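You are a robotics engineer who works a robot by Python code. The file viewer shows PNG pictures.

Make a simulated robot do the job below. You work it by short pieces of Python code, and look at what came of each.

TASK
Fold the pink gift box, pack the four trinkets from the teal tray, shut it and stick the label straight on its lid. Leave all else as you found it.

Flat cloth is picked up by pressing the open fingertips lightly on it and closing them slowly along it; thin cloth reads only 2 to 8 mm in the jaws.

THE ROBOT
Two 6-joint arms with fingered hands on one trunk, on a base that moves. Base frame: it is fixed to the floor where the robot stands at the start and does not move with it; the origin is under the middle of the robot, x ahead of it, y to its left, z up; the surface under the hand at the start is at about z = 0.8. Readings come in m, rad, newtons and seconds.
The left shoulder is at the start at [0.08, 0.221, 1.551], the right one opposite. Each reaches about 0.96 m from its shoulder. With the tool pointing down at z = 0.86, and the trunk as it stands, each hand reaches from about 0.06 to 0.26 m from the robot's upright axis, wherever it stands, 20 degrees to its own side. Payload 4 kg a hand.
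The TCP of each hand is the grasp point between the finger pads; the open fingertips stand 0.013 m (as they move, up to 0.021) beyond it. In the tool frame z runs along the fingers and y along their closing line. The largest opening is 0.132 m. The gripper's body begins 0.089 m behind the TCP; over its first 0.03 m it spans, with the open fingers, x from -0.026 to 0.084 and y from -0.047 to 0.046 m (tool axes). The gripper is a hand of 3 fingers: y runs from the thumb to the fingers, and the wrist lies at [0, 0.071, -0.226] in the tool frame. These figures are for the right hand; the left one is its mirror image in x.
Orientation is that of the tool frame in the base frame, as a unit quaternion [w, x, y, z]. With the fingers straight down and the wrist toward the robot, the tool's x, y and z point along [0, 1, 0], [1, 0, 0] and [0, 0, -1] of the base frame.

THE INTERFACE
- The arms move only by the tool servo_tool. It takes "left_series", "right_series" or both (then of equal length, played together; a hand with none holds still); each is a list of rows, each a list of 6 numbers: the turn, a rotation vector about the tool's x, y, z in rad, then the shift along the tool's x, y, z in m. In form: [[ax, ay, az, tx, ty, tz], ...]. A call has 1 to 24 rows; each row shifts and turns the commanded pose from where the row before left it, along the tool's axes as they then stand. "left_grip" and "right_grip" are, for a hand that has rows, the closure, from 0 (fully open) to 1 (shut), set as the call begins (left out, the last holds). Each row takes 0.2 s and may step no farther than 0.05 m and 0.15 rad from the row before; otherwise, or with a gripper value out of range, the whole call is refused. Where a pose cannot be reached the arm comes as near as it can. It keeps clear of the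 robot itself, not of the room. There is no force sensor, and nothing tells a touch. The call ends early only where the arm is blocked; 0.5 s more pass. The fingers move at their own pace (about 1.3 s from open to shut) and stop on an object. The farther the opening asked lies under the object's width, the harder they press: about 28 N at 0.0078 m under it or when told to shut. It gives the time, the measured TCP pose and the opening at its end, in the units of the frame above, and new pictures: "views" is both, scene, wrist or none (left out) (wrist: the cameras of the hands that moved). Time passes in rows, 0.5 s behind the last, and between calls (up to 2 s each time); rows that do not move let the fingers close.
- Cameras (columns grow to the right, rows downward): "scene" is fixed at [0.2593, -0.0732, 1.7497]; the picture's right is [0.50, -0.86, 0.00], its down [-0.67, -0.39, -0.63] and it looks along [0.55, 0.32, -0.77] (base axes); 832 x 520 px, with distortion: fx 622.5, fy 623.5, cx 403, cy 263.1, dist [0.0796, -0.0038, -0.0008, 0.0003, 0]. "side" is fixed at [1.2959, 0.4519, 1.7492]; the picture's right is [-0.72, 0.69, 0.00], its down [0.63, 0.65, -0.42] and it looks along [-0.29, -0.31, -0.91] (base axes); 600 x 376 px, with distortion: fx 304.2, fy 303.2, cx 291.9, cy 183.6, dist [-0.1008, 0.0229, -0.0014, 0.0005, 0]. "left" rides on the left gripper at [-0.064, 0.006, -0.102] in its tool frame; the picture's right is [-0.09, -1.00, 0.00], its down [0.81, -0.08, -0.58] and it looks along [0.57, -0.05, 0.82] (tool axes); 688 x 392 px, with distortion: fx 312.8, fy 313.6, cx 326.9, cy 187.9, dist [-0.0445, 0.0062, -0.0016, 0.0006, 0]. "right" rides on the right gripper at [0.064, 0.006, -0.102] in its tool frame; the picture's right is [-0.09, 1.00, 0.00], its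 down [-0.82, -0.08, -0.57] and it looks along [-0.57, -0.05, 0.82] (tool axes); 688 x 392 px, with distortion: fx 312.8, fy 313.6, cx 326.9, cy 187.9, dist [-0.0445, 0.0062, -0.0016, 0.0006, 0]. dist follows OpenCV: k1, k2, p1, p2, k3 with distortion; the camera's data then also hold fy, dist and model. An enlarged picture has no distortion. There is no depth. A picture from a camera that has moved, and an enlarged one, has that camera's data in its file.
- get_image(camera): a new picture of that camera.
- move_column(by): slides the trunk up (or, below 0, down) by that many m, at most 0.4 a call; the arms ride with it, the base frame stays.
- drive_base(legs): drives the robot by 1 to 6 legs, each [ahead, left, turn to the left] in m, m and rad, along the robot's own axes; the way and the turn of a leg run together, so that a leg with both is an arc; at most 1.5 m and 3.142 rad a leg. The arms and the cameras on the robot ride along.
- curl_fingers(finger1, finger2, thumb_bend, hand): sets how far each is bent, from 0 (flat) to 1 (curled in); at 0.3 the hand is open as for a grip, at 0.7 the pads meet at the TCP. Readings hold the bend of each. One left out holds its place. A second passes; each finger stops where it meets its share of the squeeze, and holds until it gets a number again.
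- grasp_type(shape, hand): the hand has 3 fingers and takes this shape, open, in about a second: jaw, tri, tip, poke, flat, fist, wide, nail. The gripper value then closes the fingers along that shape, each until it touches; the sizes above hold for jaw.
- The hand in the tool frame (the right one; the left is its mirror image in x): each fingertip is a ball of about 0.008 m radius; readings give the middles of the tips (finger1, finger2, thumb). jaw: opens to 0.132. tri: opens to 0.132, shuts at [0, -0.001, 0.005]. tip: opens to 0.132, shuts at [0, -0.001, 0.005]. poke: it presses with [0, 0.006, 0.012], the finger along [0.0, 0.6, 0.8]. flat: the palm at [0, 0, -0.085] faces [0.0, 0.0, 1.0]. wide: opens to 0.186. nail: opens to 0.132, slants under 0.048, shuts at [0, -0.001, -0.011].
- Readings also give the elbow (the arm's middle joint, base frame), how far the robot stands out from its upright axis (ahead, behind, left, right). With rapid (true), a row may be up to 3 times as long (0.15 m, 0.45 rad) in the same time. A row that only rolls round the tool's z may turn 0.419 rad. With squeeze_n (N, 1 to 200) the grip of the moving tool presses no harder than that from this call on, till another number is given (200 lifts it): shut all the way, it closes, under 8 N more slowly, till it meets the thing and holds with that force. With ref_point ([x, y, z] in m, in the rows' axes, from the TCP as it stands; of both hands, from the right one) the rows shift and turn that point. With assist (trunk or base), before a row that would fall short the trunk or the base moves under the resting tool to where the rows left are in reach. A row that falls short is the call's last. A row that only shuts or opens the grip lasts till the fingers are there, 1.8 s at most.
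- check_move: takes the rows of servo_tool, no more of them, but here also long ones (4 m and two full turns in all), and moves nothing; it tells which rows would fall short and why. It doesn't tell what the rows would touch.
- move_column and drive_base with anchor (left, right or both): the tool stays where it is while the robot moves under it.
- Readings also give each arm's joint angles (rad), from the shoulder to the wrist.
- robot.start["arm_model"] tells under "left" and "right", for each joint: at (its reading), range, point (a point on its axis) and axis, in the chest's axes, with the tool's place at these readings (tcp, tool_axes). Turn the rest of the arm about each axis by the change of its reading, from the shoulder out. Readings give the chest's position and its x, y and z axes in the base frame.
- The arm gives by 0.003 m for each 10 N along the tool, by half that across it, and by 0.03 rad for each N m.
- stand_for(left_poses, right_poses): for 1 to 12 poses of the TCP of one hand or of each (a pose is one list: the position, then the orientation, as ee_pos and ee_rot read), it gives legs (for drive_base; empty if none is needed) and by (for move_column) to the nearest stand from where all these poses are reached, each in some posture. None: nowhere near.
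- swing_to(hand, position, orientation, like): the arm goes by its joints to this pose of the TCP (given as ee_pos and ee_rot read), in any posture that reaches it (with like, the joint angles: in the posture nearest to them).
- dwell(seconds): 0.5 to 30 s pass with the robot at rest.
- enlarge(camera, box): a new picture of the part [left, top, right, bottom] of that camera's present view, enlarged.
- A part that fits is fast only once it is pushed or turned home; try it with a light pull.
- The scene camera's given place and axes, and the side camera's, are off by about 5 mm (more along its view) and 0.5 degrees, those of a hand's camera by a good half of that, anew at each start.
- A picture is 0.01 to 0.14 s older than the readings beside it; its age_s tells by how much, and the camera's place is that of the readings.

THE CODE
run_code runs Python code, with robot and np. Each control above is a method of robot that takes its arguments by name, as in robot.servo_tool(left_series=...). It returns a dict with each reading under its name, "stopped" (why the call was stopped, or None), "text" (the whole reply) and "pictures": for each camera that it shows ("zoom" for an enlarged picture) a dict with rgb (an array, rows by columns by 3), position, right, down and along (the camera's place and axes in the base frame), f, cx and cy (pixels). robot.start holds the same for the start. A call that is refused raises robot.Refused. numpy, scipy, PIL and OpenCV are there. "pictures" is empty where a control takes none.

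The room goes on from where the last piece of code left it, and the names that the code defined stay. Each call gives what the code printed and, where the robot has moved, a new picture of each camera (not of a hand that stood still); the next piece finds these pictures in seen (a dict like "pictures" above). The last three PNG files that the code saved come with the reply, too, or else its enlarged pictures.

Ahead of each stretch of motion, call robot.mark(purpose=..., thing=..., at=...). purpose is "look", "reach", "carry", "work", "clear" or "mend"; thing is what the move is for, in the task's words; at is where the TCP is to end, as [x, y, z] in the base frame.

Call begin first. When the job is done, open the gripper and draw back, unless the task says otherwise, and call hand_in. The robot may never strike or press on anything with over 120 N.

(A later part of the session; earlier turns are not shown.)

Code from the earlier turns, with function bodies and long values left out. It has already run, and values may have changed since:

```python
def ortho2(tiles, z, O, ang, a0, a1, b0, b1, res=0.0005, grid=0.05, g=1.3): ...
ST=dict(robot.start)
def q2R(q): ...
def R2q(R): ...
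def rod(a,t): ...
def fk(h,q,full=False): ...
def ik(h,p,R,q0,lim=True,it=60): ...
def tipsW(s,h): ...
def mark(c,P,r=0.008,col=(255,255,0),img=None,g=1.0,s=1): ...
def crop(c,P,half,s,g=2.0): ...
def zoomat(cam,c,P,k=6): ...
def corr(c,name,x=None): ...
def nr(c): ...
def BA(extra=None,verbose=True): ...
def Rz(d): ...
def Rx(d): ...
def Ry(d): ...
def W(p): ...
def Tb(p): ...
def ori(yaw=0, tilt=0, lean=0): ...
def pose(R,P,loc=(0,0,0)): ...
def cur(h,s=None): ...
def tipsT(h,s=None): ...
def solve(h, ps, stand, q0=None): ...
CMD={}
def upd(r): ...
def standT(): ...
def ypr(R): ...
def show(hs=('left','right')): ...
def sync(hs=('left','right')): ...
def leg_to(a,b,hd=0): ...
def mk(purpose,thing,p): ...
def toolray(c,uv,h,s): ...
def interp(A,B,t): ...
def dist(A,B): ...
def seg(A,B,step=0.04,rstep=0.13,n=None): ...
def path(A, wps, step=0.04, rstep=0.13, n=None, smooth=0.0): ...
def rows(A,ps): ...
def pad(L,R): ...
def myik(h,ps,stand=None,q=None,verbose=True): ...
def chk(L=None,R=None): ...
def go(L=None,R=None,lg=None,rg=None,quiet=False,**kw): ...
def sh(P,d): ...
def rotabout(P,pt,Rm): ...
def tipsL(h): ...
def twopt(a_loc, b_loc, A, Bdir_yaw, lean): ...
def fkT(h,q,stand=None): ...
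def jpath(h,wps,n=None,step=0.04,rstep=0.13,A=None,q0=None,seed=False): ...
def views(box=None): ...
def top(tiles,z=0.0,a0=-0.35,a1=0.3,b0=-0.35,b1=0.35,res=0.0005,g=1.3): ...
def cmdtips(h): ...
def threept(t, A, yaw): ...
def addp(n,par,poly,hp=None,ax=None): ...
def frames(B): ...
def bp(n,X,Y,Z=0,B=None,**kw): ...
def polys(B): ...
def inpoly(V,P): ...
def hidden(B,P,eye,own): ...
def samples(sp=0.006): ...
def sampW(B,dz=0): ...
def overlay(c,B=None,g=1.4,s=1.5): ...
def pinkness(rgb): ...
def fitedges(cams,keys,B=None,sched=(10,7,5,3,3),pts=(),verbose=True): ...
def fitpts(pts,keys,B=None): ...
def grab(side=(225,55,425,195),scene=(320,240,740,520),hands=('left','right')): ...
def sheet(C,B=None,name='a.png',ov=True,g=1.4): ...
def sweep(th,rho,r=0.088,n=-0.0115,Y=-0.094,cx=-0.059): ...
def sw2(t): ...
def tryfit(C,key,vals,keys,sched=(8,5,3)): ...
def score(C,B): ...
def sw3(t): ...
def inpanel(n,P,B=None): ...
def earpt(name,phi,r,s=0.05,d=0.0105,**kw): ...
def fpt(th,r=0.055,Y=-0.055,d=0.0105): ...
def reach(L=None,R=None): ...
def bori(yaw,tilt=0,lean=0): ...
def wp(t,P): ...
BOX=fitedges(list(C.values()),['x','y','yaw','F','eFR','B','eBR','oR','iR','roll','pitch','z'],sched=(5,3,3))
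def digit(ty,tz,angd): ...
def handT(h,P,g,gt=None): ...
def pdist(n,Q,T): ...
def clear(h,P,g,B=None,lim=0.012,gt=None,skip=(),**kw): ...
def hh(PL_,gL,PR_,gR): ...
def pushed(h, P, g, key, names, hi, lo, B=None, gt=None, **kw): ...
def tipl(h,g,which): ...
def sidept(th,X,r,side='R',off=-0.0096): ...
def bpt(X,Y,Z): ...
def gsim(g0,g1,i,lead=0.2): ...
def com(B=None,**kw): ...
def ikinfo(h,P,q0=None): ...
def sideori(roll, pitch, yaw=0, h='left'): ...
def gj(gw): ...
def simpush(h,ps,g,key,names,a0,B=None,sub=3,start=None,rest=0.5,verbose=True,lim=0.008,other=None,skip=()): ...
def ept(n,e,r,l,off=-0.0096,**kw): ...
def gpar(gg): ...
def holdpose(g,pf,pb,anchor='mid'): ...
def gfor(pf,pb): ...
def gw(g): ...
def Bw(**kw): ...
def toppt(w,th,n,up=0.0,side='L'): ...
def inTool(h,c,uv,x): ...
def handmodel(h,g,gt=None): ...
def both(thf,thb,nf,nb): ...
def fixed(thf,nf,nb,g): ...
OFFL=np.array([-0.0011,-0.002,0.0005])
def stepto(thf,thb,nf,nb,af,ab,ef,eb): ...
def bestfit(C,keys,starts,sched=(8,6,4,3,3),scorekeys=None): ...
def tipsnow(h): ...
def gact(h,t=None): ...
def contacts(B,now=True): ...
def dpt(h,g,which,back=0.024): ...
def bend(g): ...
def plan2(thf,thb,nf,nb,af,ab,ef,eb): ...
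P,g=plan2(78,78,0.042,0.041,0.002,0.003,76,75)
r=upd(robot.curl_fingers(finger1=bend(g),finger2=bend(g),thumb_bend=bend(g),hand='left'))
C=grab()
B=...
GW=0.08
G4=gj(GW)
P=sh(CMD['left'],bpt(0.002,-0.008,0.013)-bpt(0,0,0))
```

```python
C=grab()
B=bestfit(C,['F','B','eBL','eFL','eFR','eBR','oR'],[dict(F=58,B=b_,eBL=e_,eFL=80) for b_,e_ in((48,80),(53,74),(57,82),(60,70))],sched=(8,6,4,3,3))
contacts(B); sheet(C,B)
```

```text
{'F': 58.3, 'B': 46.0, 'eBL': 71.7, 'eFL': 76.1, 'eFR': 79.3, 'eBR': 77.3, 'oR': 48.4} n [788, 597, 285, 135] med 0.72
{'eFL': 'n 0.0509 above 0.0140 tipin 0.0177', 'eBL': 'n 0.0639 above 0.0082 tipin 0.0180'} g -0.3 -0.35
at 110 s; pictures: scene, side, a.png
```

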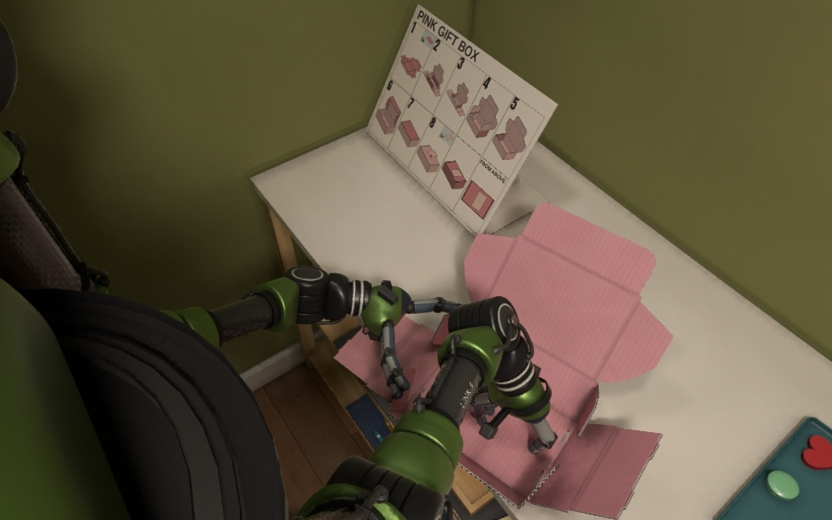

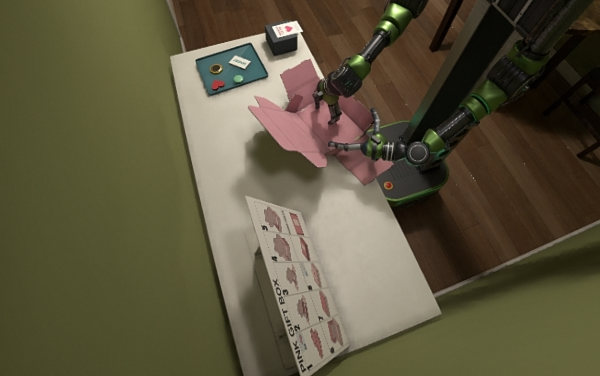

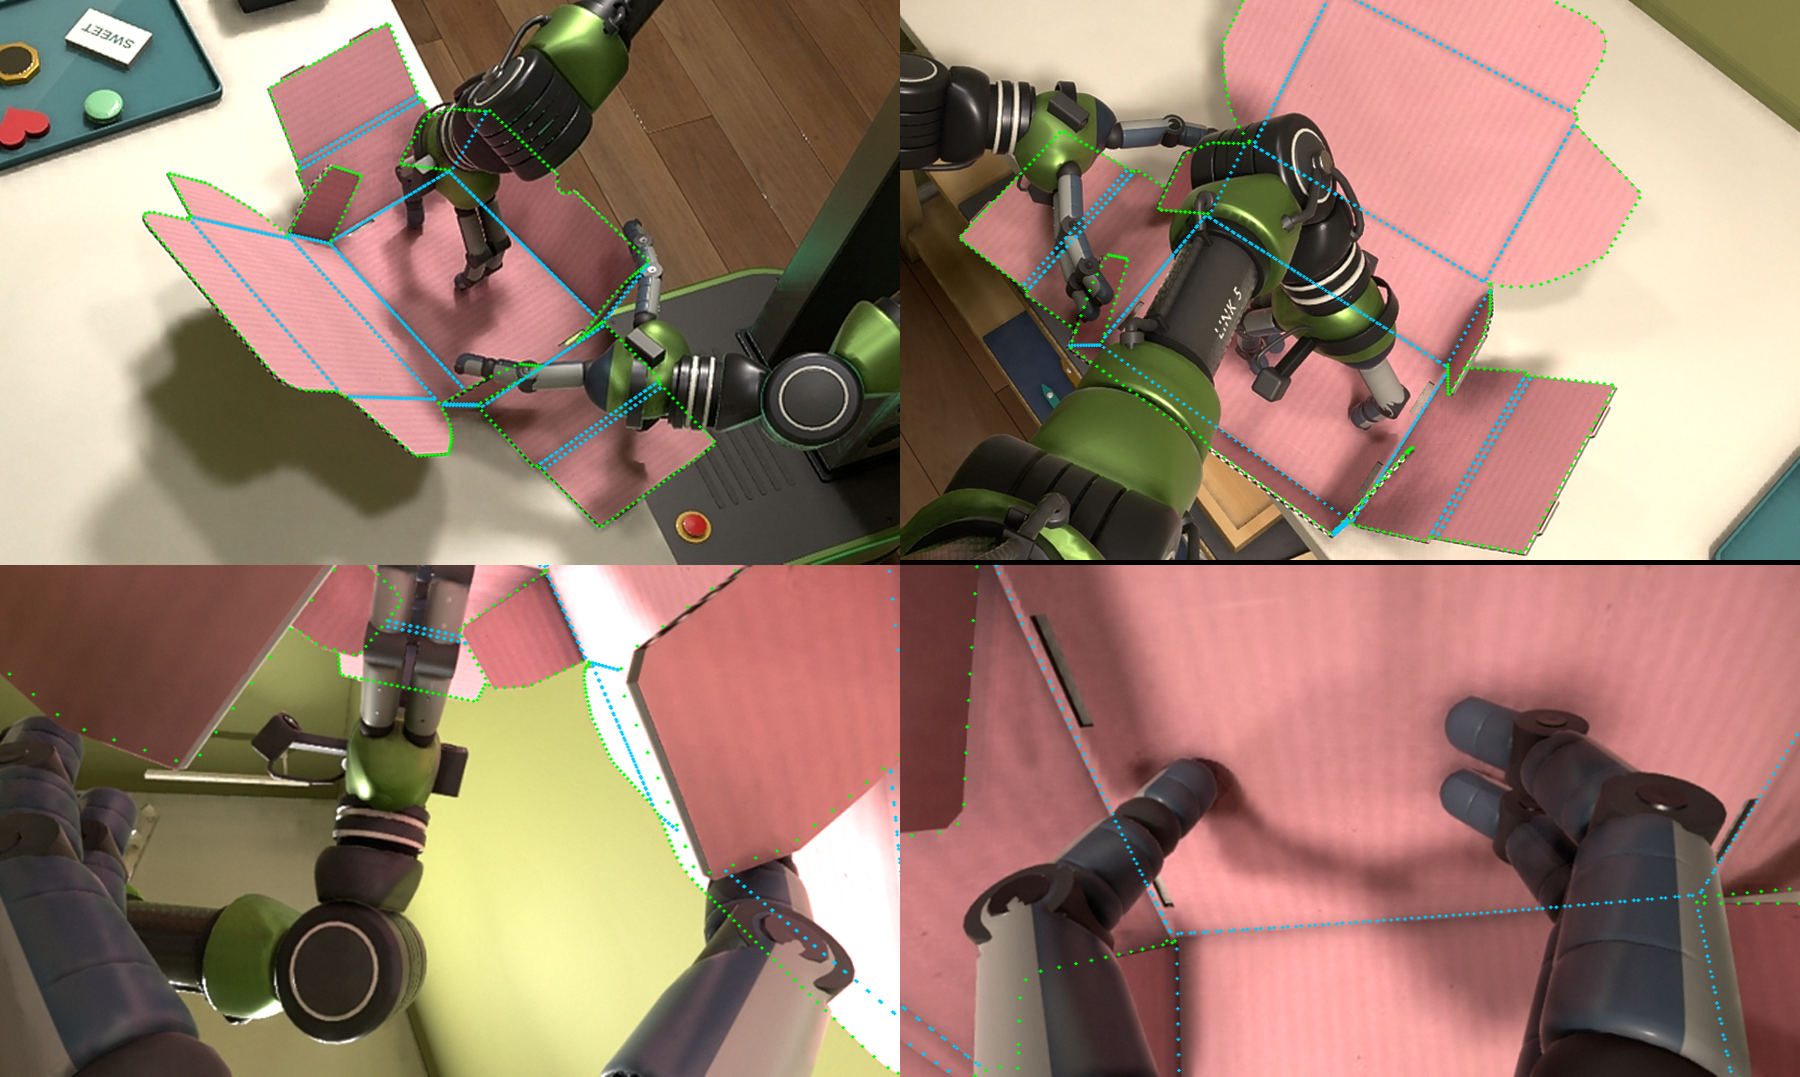

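```python
BOX.update(B); GT_,GF_=-0.33,-0.29
TB=dpt('left',GT_,'th',0.025)
def bpose(th,n,above,e,roll,pitch,yw,up=0):
    BOX['eBL']=e; return sh(pose(sideori(roll,pitch,yw),toppt('B',th,n,above-0.0088),TB),OFFL+[0,0,up])
e0=BOX['eBL']
w0=[bpose(46,0.044,0.016,73,80,10,0),bpose(46,0.038,0.008,73,80,10,0)]
w1=[bpose(48,0.038,0.004,74,80,10,0),bpose(56,0.038,0.0035,77,80,10.5,-1),bpose(64,0.0385,0.003,80,82,11,-4),bpose(72,0.039,0.003,82,86,12,-8),bpose(80,0.039,0.003,84,93,14,-8),bpose(85,0.039,0.003,84,96.5,15,-4),bpose(87,0.039,0.003,84,96.5,15,2)]
BOX['eBL']=e0
Lh=path(CMD['left'],w0,n=2); Lh+=path(Lh[-1],w1,step=0.013,rstep=0.065,smooth=0.2)
for i,P in enumerate(Lh):
    print(i,np.round(inpanel('base',P[0]+P[1]@TB),3),'f2',np.round(inpanel('base',P[0]+P[1]@tipl('left',GF_,'f2')),3),clear('left',P,GF_,gt=GT_,lim=0.014,skip=('eBL',)))
myik('left',Lh); print(reach(L=Lh))
for g in(-0.29,-0.2,-0.1,0,0.1,0.2,0.3,0.35,0.4):
    print(g,pushed('left',sh(Lh[-1],[0.001,0.002,0.002]),g,'F',['F'],100,40,gt=GT_))
```

```text
0 [0.098 0.126 0.091] f2 [-0.073  0.097  0.126] {'eFL': 'f1mid 10.4'}
1 [0.103 0.124 0.082] f2 [-0.067  0.094  0.119] {'eFL': 'f1mid 3.3'}
2 [0.092 0.123 0.081] f2 [-0.078  0.094  0.118] {'eFL': 'f1mid 3.3'}
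3 [0.082 0.121 0.082] f2 [-0.09   0.097  0.117] {'eFL': 'f1mid 4.1'}
4 [0.072 0.12  0.082] f2 [-0.101  0.103  0.113] {'eFL': 'f1mid 6.3'}
5 [0.066 0.119 0.082] f2 [-0.109  0.11   0.106] {'F': 'f1tip 10.6', 'eFL': 'f1dist 6.2'}
6 [0.059 0.118 0.081] f2 [-0.117  0.116  0.097] {'F': 'f1tip 2.8', 'eFL': 'f1tip 3.9'}
7 [0.054 0.118 0.08 ] f2 [-0.123  0.117  0.086] {'F': 'f1tip 0.1', 'eFL': 'f1tip 2.2', 'iL': 'cam 12.3'}
8 [0.049 0.117 0.079] f2 [-0.128  0.117  0.075] {'F': 'f1dist 6.9', 'eFL': 'f1dist 8.5', 'iL': 'cam 7.9'}
9 [0.044 0.117 0.077] f2 [-0.132  0.111  0.065] {'F': 'f2dist 2.5', 'eFL': 'f2dist 5.1', 'iL': 'cam 3.9'}
10 [0.042 0.117 0.076] f2 [-0.134  0.101  0.062] {'F': 'f2mid -0.3', 'eFL': 'f2mid 2.1', 'sL': 'cam 11.7', 'iL': 'cam 2.5'}
11 [0.04  0.117 0.075] f2 [-0.134  0.091  0.062] {'F': 'f2mid -2.3', 'eFL': 'f2mid -0.1', 'oL': 'cam 12.1', 'sL': 'cam 8.0', 'iL': 'cam 1.8'}
left 12 rows; ik err 0.0000 margin,row,joint (np.float64(0.26), 0, 5) max dq 0.11 q end [ 0.15 -0.2   1.17  2.05 -0.78  2.15]
every row is in reach
-0.29 (np.float64(63.5), 'F', 'f2mid', [-0.16, 0.121, -0.002])
-0.2 (np.float64(68.0), 'F', 'f2mid', [-0.159, 0.12, -0.006])
-0.1 (np.float64(71.5), 'F', 'f2mid', [-0.157, 0.118, -0.008])
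0 (np.float64(74.5), 'F', 'f2mid', [-0.157, 0.121, -0.007])
0.1 (np.float64(76.5), 'F', 'f2mid', [-0.155, 0.116, -0.01])
0.2 (np.float64(78.0), 'F', 'f2mid', [-0.154, 0.116, -0.01])
0.3 (np.float64(82.5), 'F', 'f2tip', [-0.144, 0.081, -0.009])
0.35 (np.float64(86.0), 'F', 'f1tip', [-0.12, 0.087, -0.009])
0.4 (np.float64(90.5), 'F', 'f1tip', [-0.12, 0.087, -0.009])
at 110 s; pictures: scene, side
```

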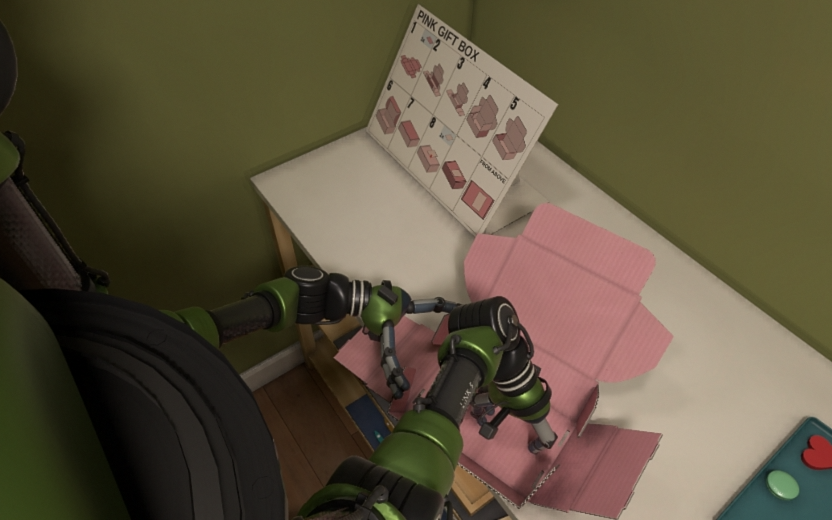

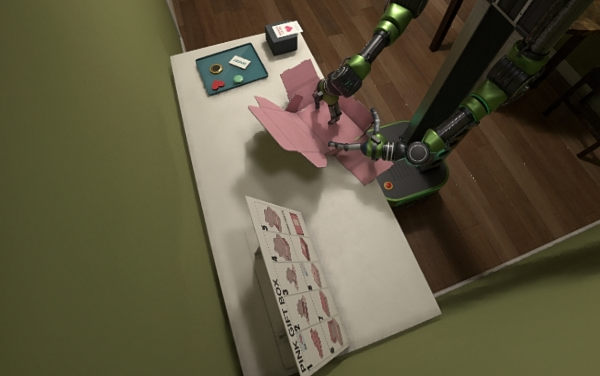

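```python
w0=[bpose(46,0.044,0.016,73,79,10,0),bpose(46,0.038,0.008,73,79,10,0)]
w1=[bpose(48,0.038,0.004,74,79,10,0),bpose(56,0.038,0.0035,77,79,10.5,-1),bpose(64,0.0385,0.003,80,80,11,-4),bpose(73,0.039,0.003,82,83,12.5,-8),bpose(81,0.039,0.003,84,89,15,-10),bpose(85,0.039,0.003,84,96,17,-8),bpose(87,0.039,0.003,84,97.5,17.5,-2)]
BOX['eBL']=e0
Lh=path(CMD['left'],w0,n=2); Lh+=path(Lh[-1],w1,step=0.013,rstep=0.065,smooth=0.2)
for i,P in enumerate(Lh):
    print(i,'f2',np.round(inpanel('base',P[0]+P[1]@tipl('left',GF_,'f2')),3),clear('left',P,GF_,gt=GT_,lim=0.008,skip=('eBL',)))
txt=reach(L=Lh); print(txt)
if 'every row' in txt:
    mk('work','back wall of the pink gift box',Lh[-1][0])
    go(L=Lh)
    C=grab()
    B=bestfit(C,['F','B','eBL','eFL','eFR','eBR','oR'],[dict(F=58,B=b_,eBL=e_,oR=o_) for b_,e_,o_ in((79,76,48),(82,82,46),(85,78,42),(88,84,38))],sched=(8,6,4,3,3))
    contacts(B,False); sheet(C,B)
```

```text
0 f2 [-0.073  0.097  0.127] {}
1 f2 [-0.066  0.094  0.122] {'eFL': 'f1mid 5.9'}
2 f2 [-0.078  0.093  0.121] {'eFL': 'f1mid 6.0'}
3 f2 [-0.09   0.097  0.121] {'eFL': 'f1mid 7.5'}
4 f2 [-0.102  0.103  0.118] {}
5 f2 [-0.112  0.111  0.111] {}
6 f2 [-0.12   0.116  0.102] {'F': 'f1tip 8.0'}
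7 f2 [-0.126  0.12   0.091] {'F': 'f1tip 6.1'}
8 f2 [-0.13   0.122  0.08 ] {}
9 f2 [-0.133  0.122  0.068] {}
10 f2 [-0.134  0.115  0.061] {'F': 'f2dist 5.1', 'eFL': 'f2dist 7.6', 'iL': 'cam 6.5'}
11 f2 [-0.135  0.105  0.058] {'F': 'f2dist 0.9', 'eFL': 'f2dist 3.3', 'iL': 'cam 5.1'}
every row is in reach
NOTE ["left joints allow a turn about the tool's z of: [1.396, -0.349]"]
left [-0.1659  0.0798  0.0578] yaw,tilt,lean [168.7 -25.5  70.8] gap 0.1704  err(mm) [3.7 1.5 1.2] rot [ 0.1 -1.  -0.5]
   tips [[-0.2575, 0.0703, 0.0358], [-0.2583, 0.0619, 0.0586], [-0.0766, 0.1089, 0.0746]] q [ 0.206 -0.176  1.178  1.906 -0.867  2.194]
t 113.5 stand [-0.605 -0.     0.709  0.565] stopped None
{'F': 57.7, 'B': 86.4, 'eBL': 79.5, 'eFL': 76.3, 'eFR': 79.5, 'eBR': 84.7, 'oR': 47.0} n [641, 683, 341, 181] med 0.7
{'eFL': 'n -0.0242 above -0.0158 tipin -0.0041', 'eBL': 'n 0.0441 above 0.0065 tipin 0.0236'} g -0.3 -0.3
at 113 s; pictures: scene, left, side, a.png
```

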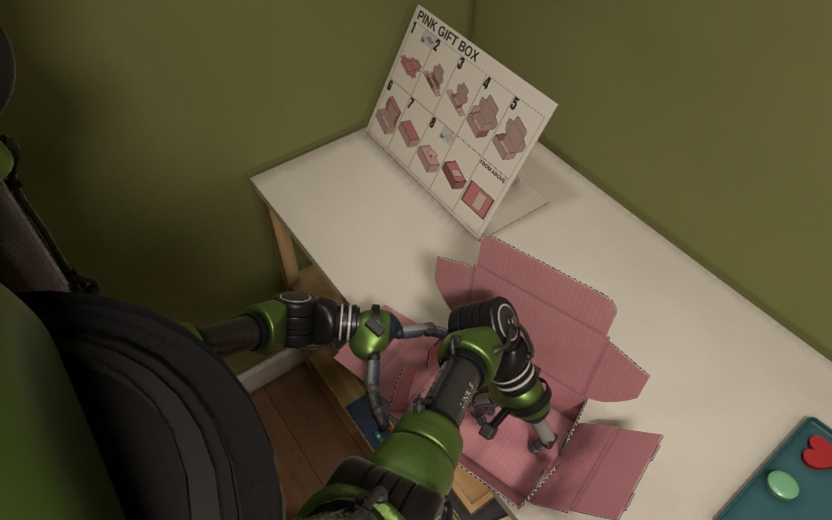

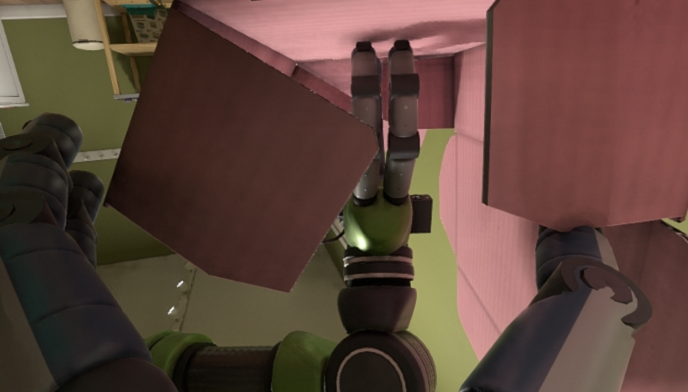

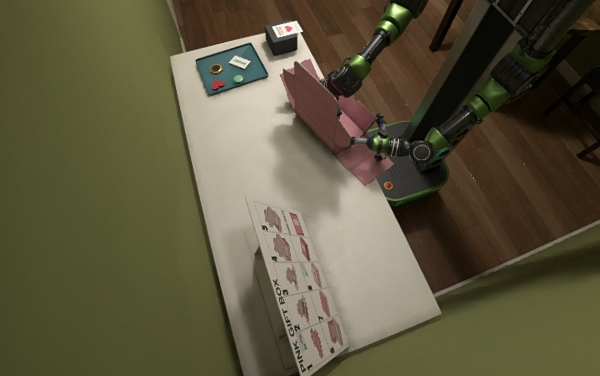

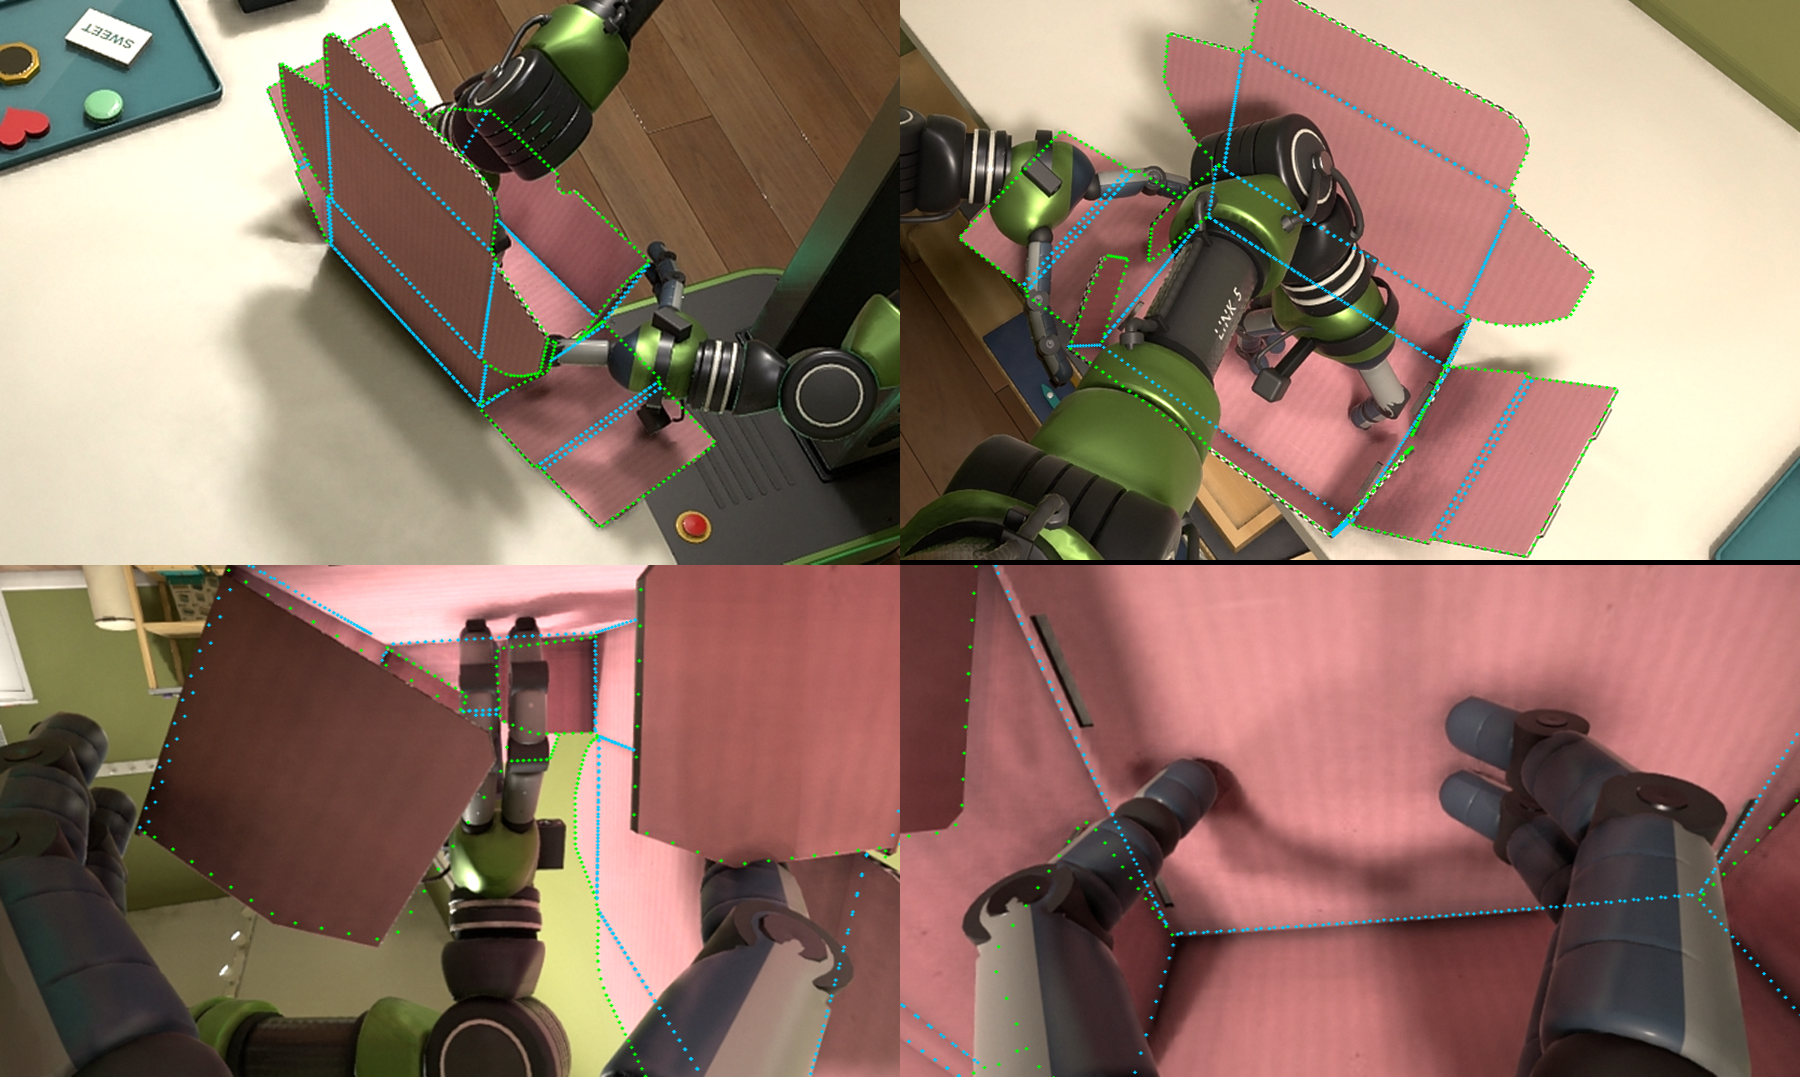

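```python
BOX.update(B)
def fingergap(g,which,F_):
    Q,r_,N=handT('left',cur('left'),g,GT_); idx=[i for i,x in enumerate(N) if x.startswith(which)]; d,q=pdist('F',Q[idx],frames(Bw(F=F_))); j=(d-r_[idx]).argmin(); return (d-r_[idx])[j],N[idx][j],np.round(q[j],3)
gs={}
for which in('f1','f2'):
    for g in np.arange(0,0.6,0.01):
        d=fingergap(g,which,87.5)
        if d[0]<-0.001: gs[which]=g; print(which,round(g,2),round(bend(g),3),d); break
mk('work','front wall of the pink gift box',CMD['left'][0])
r=upd(robot.curl_fingers(finger1=bend(gs['f1']),finger2=bend(gs['f2']),hand='left')); show(('left',)); print(ST['left_bend'],tipsL('left'),r['stopped'])
```

```text
f1 0.36 0.444 (np.float64(-0.0010511244569926474), np.str_('f1tip'), array([-0.115,  0.098, -0.008]))
f2 0.41 0.464 (np.float64(-0.0015050350894467435), np.str_('f2tip'), array([-0.138,  0.091, -0.007]))
left [-0.1675  0.0792  0.0575] yaw,tilt,lean [168.7 -25.5  70.8] gap 0.1395  err(mm) [2.1 0.8 0.9] rot [ 0.1 -1.  -0.5]
   tips [[-0.2204, 0.0637, 0.0358], [-0.2132, 0.056, 0.0585], [-0.0782, 0.1082, 0.0743]] q [ 0.206 -0.178  1.178  1.906 -0.867  2.194]
t 114.8 stand [-0.605 -0.     0.709  0.451] stopped None
[0.39, 0.45, 0.31] [[-0.0121  0.0576  0.0072]
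 [ 0.0114  0.0491  0.0094]
 [ 0.0007 -0.095  -0.0089]] None
at 115 s; pictures: scene, left, side
```

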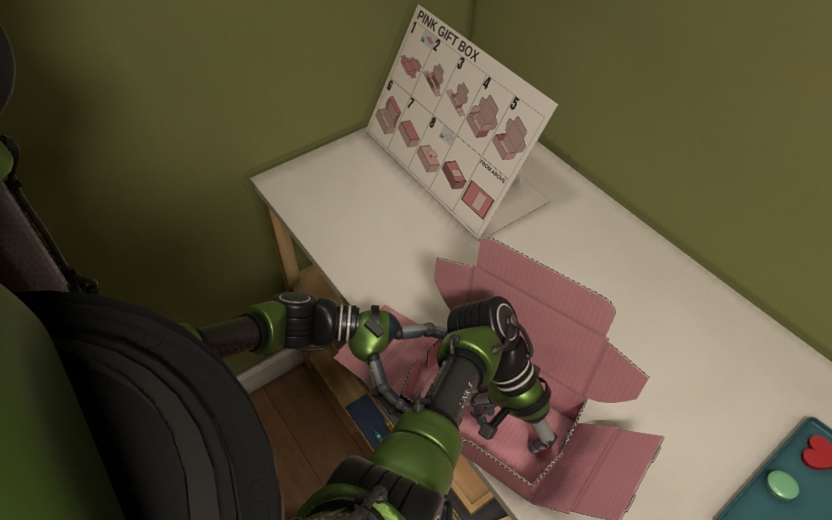

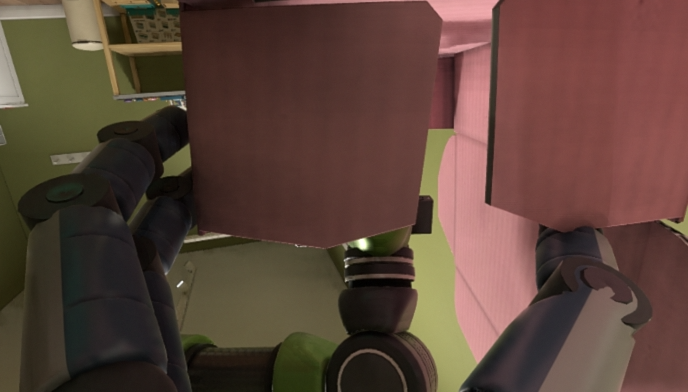

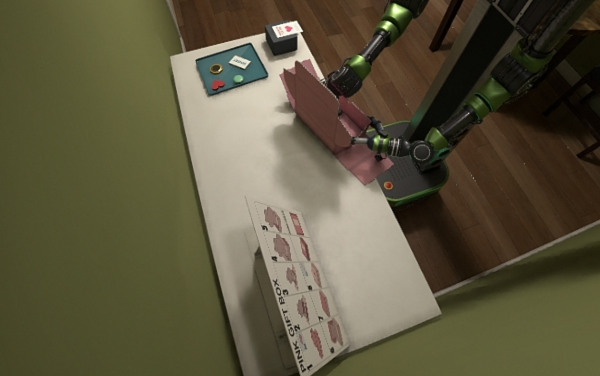

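```python
C=grab()
B=bestfit(C,['x','y','yaw','F','B','eBL','eFL','eFR','eBR','oR'],[dict(F=f_,eFR=e_) for f_,e_ in((66,79),(74,79),(81,81),(87,85))],sched=(8,6,4,3,3))
print(tipsnow('left')); contacts(B); sheet(C,B)
```

```text
{'x': -0.1002, 'y': 0.0013, 'yaw': 17.7, 'F': 85.2, 'B': 87.3, 'eBL': 78.1, 'eFL': 75.9, 'eFR': 84.9, 'eBR': 85.2, 'oR': 46.0} n [626, 672, 224, 190] med 0.69
[[-0.0126  0.0559  0.0069]
 [ 0.0113  0.046   0.0096]
 [-0.0006 -0.0971 -0.0084]]
{'eFL': 'n -0.0158 above -0.0314 tipin 0.0126', 'eBL': 'n 0.0453 above 0.0074 tipin 0.0231'} g 0.27 -0.33
at 115 s; pictures: scene, side, a.png
```

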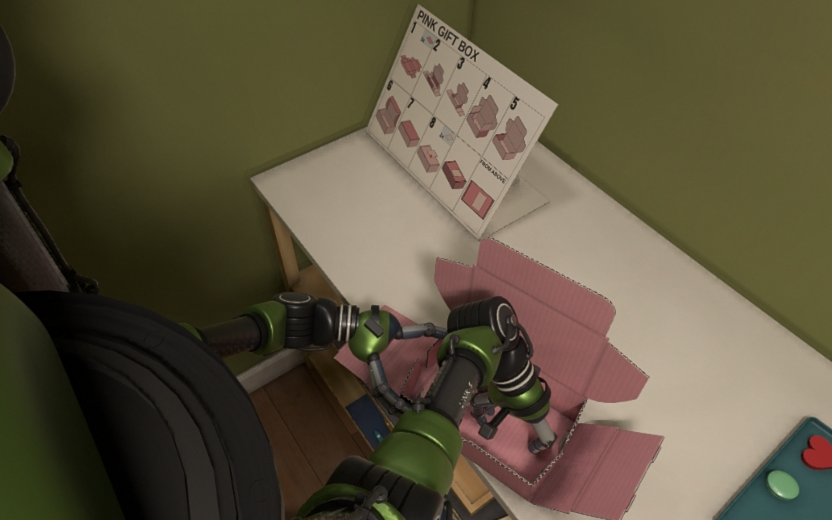

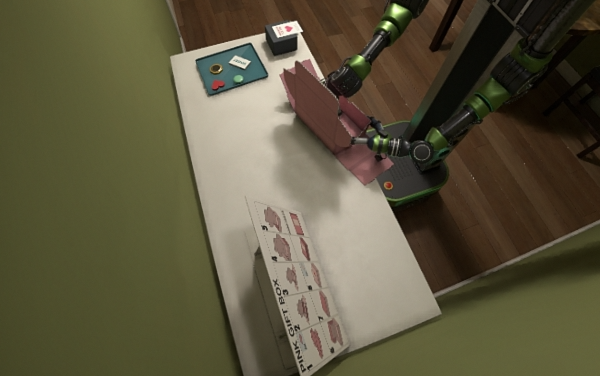

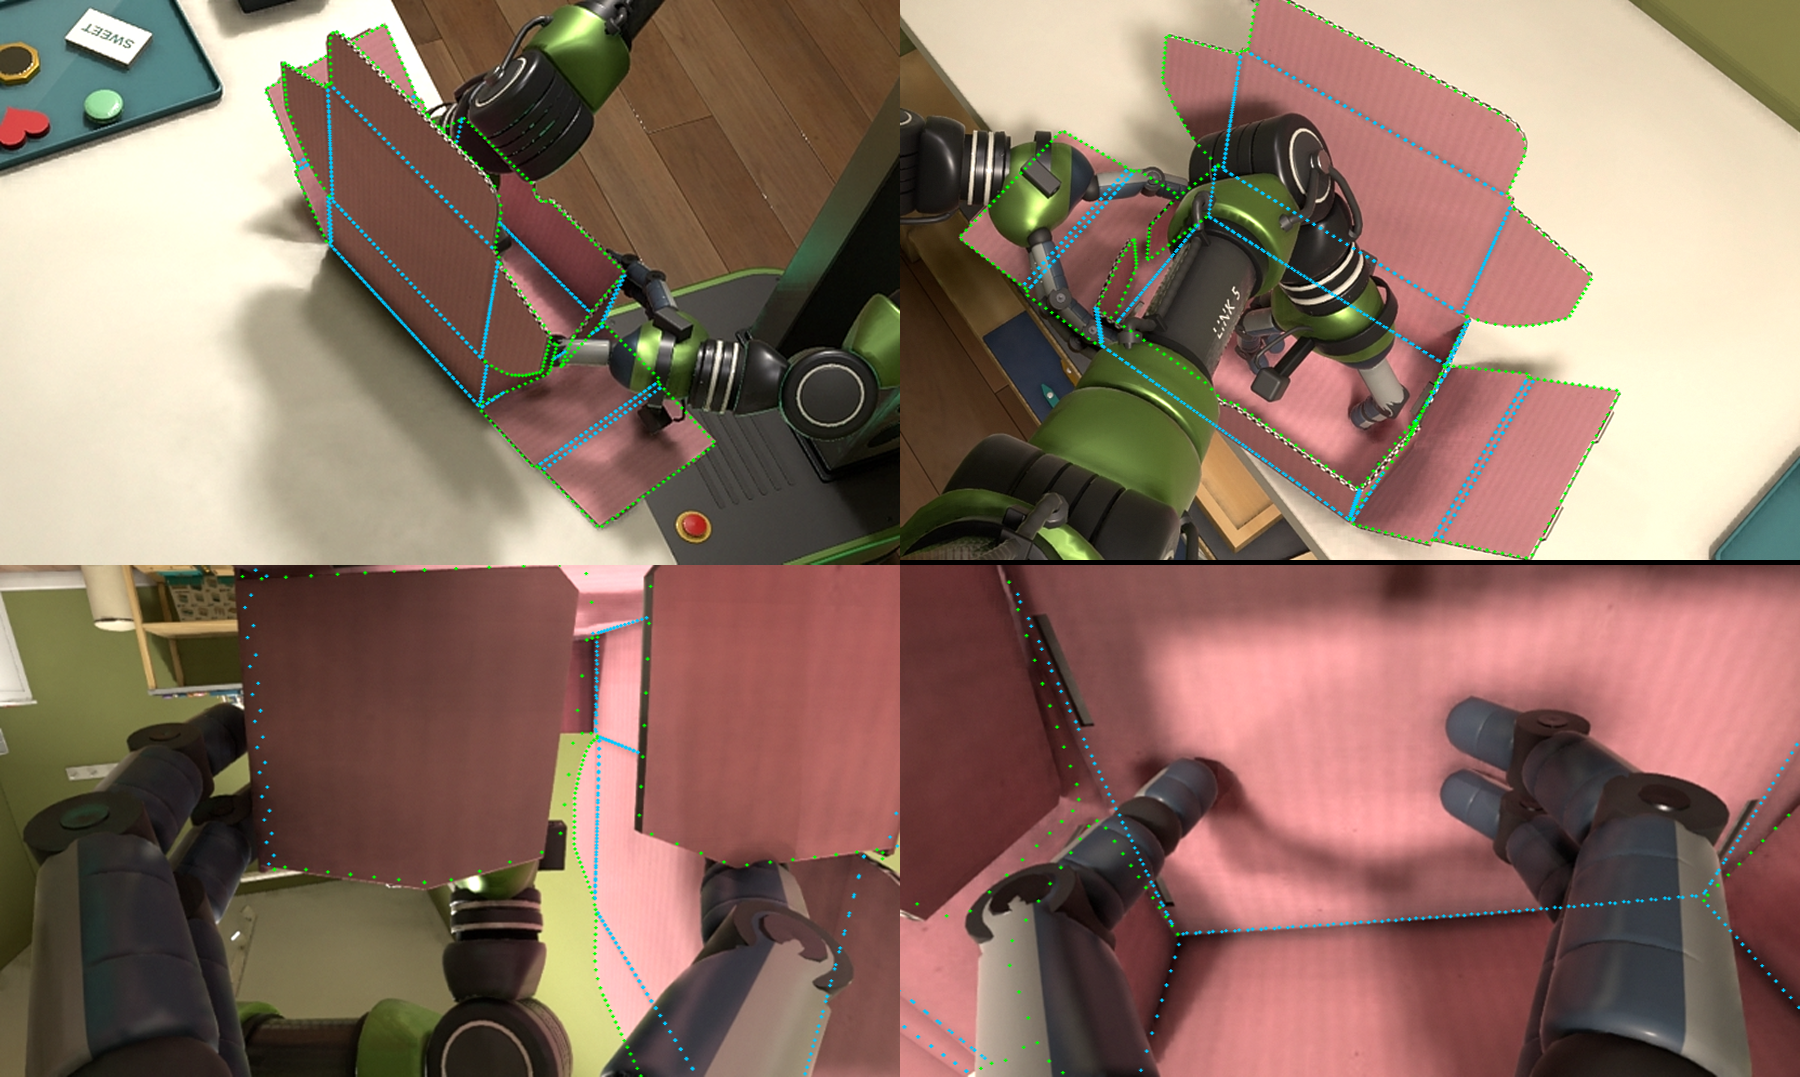

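```python
BOX.update(B)
r=upd(robot.curl_fingers(finger1=0.445,finger2=0.472,hand='left')); show(('left',)); print(ST['left_bend'],tipsL('left'),r['stopped'])
C=grab()
B=bestfit(C,['x','y','yaw','F','B','eBL','eFL','eFR','eBR','oR'],[dict(F=f_,eFR=e_) for f_,e_ in((85,85),(89,87))],sched=(6,4,3,3))
print(np.round(inpanel('F',tipsT('left'),B),4)); contacts(B,False); sheet(C,B)
```

```text
left [-0.1675  0.0778  0.0567] yaw,tilt,lean [169.  -25.3  70.7] gap 0.1309  err(mm) [ 2.1 -0.6  0.1] rot [ 0.2 -1.  -0.3]
   tips [[-0.2143, 0.0673, 0.037], [-0.2149, 0.0585, 0.0594], [-0.0782, 0.107, 0.0735]] q [ 0.202 -0.18   1.178  1.911 -0.864  2.19 ]
t 115.9 stand [-0.605 -0.     0.709  0.451] stopped None
[0.45, 0.45, 0.31] [[-0.0122  0.0503  0.0035]
 [ 0.0118  0.0496  0.0047]
 [ 0.0007 -0.095  -0.0089]] None
{'x': -0.1003, 'y': 0.0014, 'yaw': 17.7, 'F': 85.9, 'B': 87.5, 'eBL': 79.2, 'eFL': 76.0, 'eFR': 85.8, 'eBR': 85.4, 'oR': 45.6} n [627, 685, 233, 195] med 0.71
[[-0.1145  0.0974 -0.0102]
 [-0.1371  0.0892 -0.0118]
 [-0.1408  0.0939  0.1338]]
{'eFL': 'n -0.0132 above -0.0313 tipin 0.0158', 'eBL': 'n 0.0472 above 0.0068 tipin 0.0255'} g 0.36 -0.3
at 116 s; pictures: scene, left, side, a.png
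```

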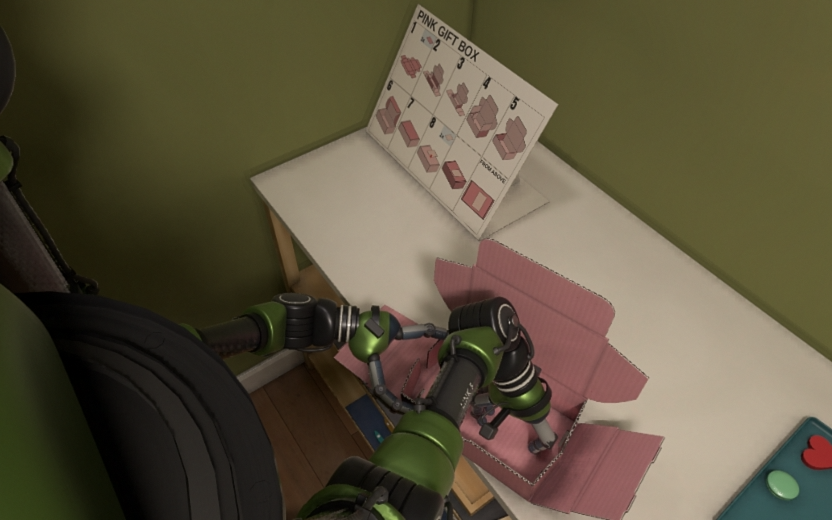

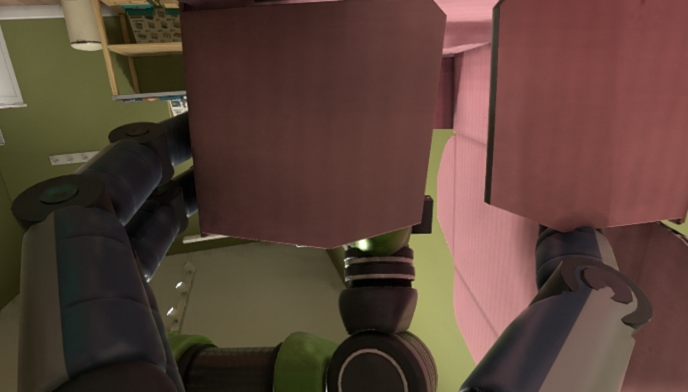

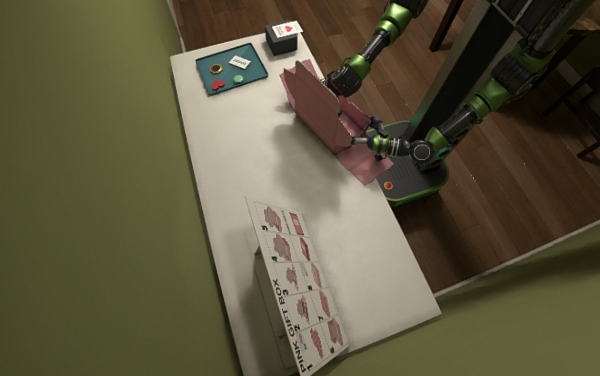

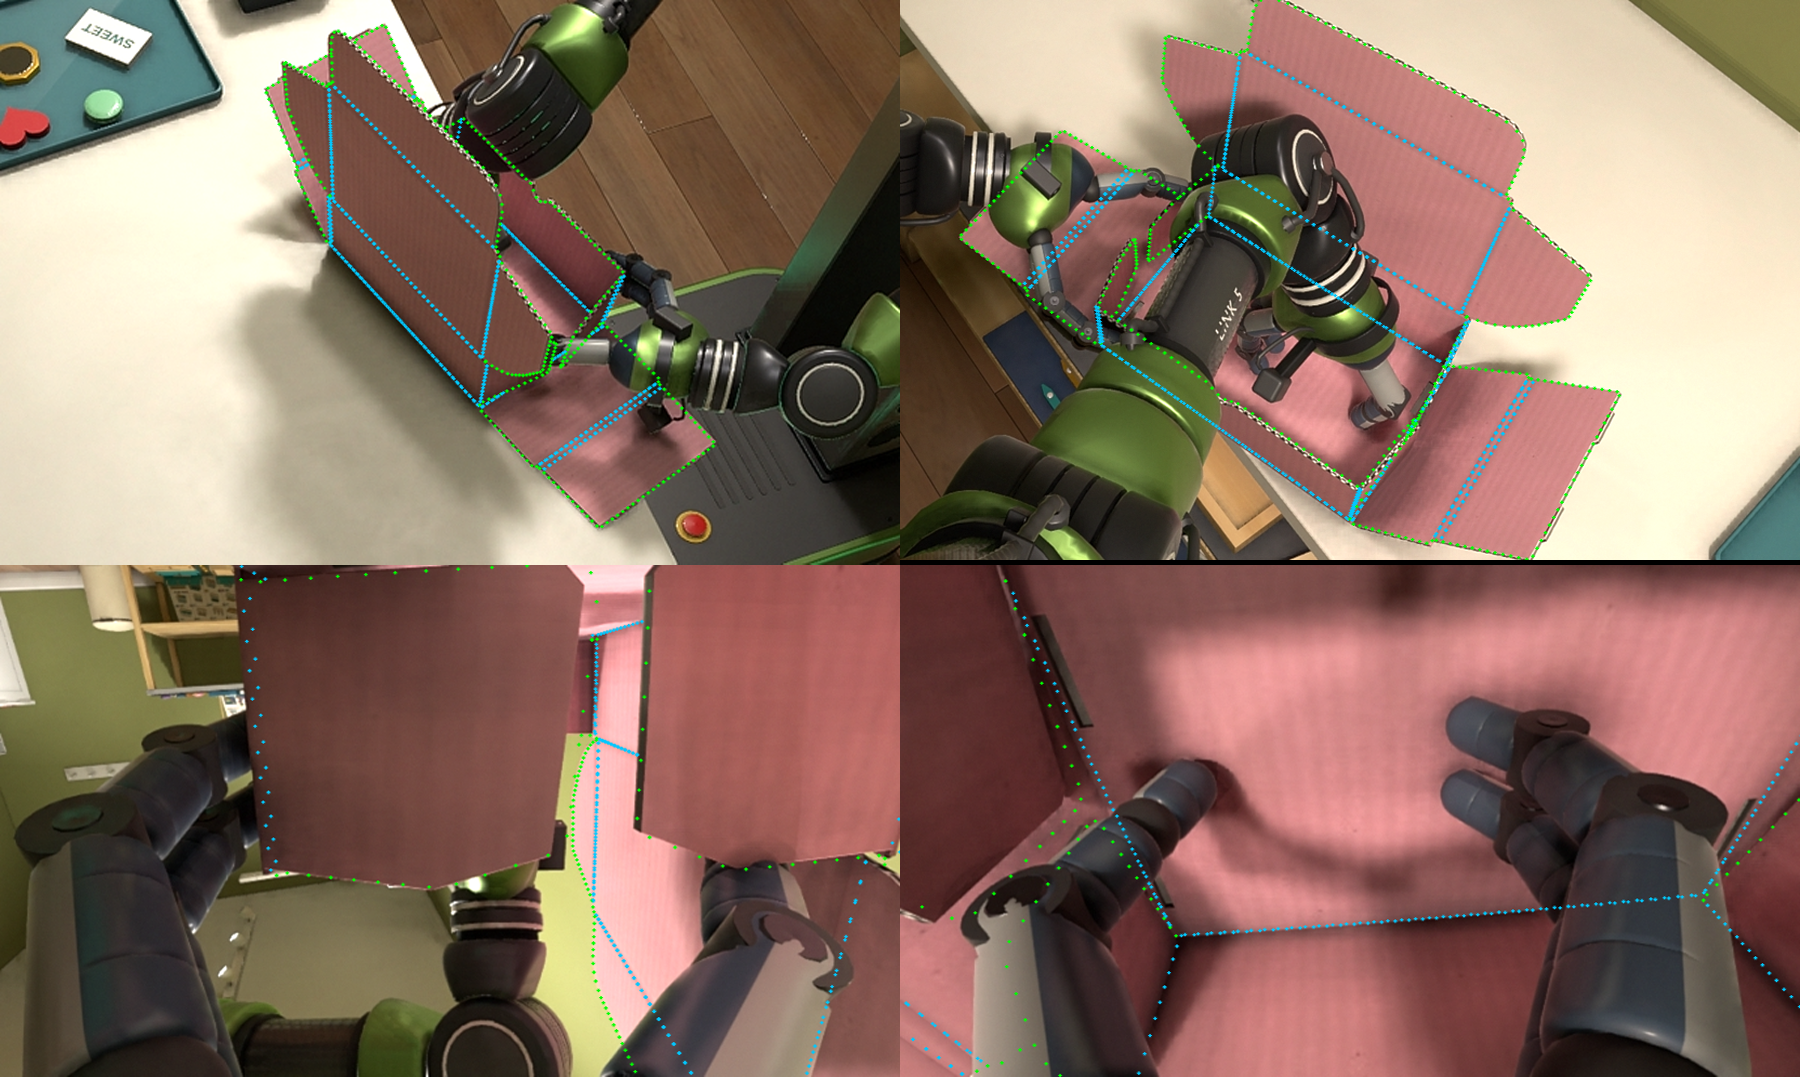

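```python
BOX.update(B); GR=0.62
def disp_clear(h,P,g):
    Q,r_,N=handT(h,P,g); lo=np.array([-0.148,-0.545,0]); hi=np.array([0.0,-0.405,0.08]); d=np.linalg.norm(np.maximum(0,np.maximum(lo-Q,Q-hi)),axis=1)-r_; j=d.argmin(); return '%s %.0f'%(N[j],d[j]*1000)
FM=(tipl('right',GR,'f1')+tipl('right',GR,'f2'))/2; THR=tipl('right',GR,'th'); SPR=np.linalg.norm(FM-THR); print(SPR)
XR=-0.008
def innerpt(th,phi,d,X=None,side='R',off=-0.0096):
    s=1 if side=='L' else -1
    return bp('i'+side,XR if X is None else X,s*(0.2003+d),off,Bw(**{'o'+side:th,'s'+side:phi/2,'i'+side:phi/2}))
def yz(p,side='R'):
    q=inpanel('base',p); return np.round([0.1175+q[1] if side=='R' else 0.1175-q[1],q[2]],4)
th0=BOX['oR']
pre=pose(bori(90,76),innerpt(th0,0,0.05)+bpt(0,-0.022,-0.004)-bpt(0,0,0),FM)
H0=CMD['right']
w=[sh(H0,(0,0,0.06)),pose(bori(88,8,-5),bpt(-0.012,-0.06,0.115)),pose(bori(86,32,-12),bpt(-0.015,-0.15,0.155)),pose(bori(88,60,-8),bpt(-0.012,-0.245,0.135)),pose(bori(90,74,-2),bpt(XR,-0.268,0.085)),pre]
Rout=[H0,sh(H0,(0,0,0.012))]+path(sh(H0,(0,0,0.012)),w,step=0.036,rstep=0.14,smooth=0.5)
for i,P in enumerate(Rout): print(i,np.round(inpanel('base',P[0]),3),clear('right',P,gsim(0.48,GR,i),lim=0.012),disp_clear('right',P,GR))
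myik('right',Rout); print(reach(R=Rout))
```

```text
0.06714078078518633
0 [-0.008 -0.043  0.007] {'base': 'f1tip -5.6', 'eFR': 'thprox 11.1', 'table': 'f1tip -3.1'} thprox 301
1 [-0.008 -0.043  0.019] {'base': 'f1tip 6.4', 'eFR': 'thprox 11.9', 'table': 'f1tip 8.9'} thprox 301
2 [-0.008 -0.044  0.053] {} thprox 301
3 [-0.01  -0.05   0.086] {} thprox 295
4 [-0.012 -0.065  0.114] {} thprox 281
5 [-0.013 -0.091  0.129] {} thprox 255
6 [-0.014 -0.118  0.141] {} thprox 227
7 [-0.015 -0.146  0.152] {} thprox 201
8 [-0.014 -0.172  0.15 ] {} thprox 174
9 [-0.014 -0.197  0.145] {'iR': 'thdist 0.7'} thprox 146
10 [-0.013 -0.222  0.14 ] {'iR': 'thtip 3.5'} palm 117
11 [-0.012 -0.244  0.131] {} palm 83
12 [-0.01  -0.257  0.108] {} palm 44
13 [-0.008 -0.264  0.083] {} palm 11
14 [-0.008 -0.252  0.053] {'table': 'thprox 5.2'} wrist -8
right 15 rows; ik err 0.0791 margin,row,joint (np.float64(0.28), 12, 2) max dq 0.60 q end [ 0.37  0.68  0.33  0.43 -1.45 -2.39]
right hand would fall short: row 14, 15 (row 14: the arm is stretched; short by 0.027 m and 0.122 rad; the last pose is in reach with the trunk moved by -0.15 m; with assist the robot looks for a plac
at 116 s; pictures: scene, side
```

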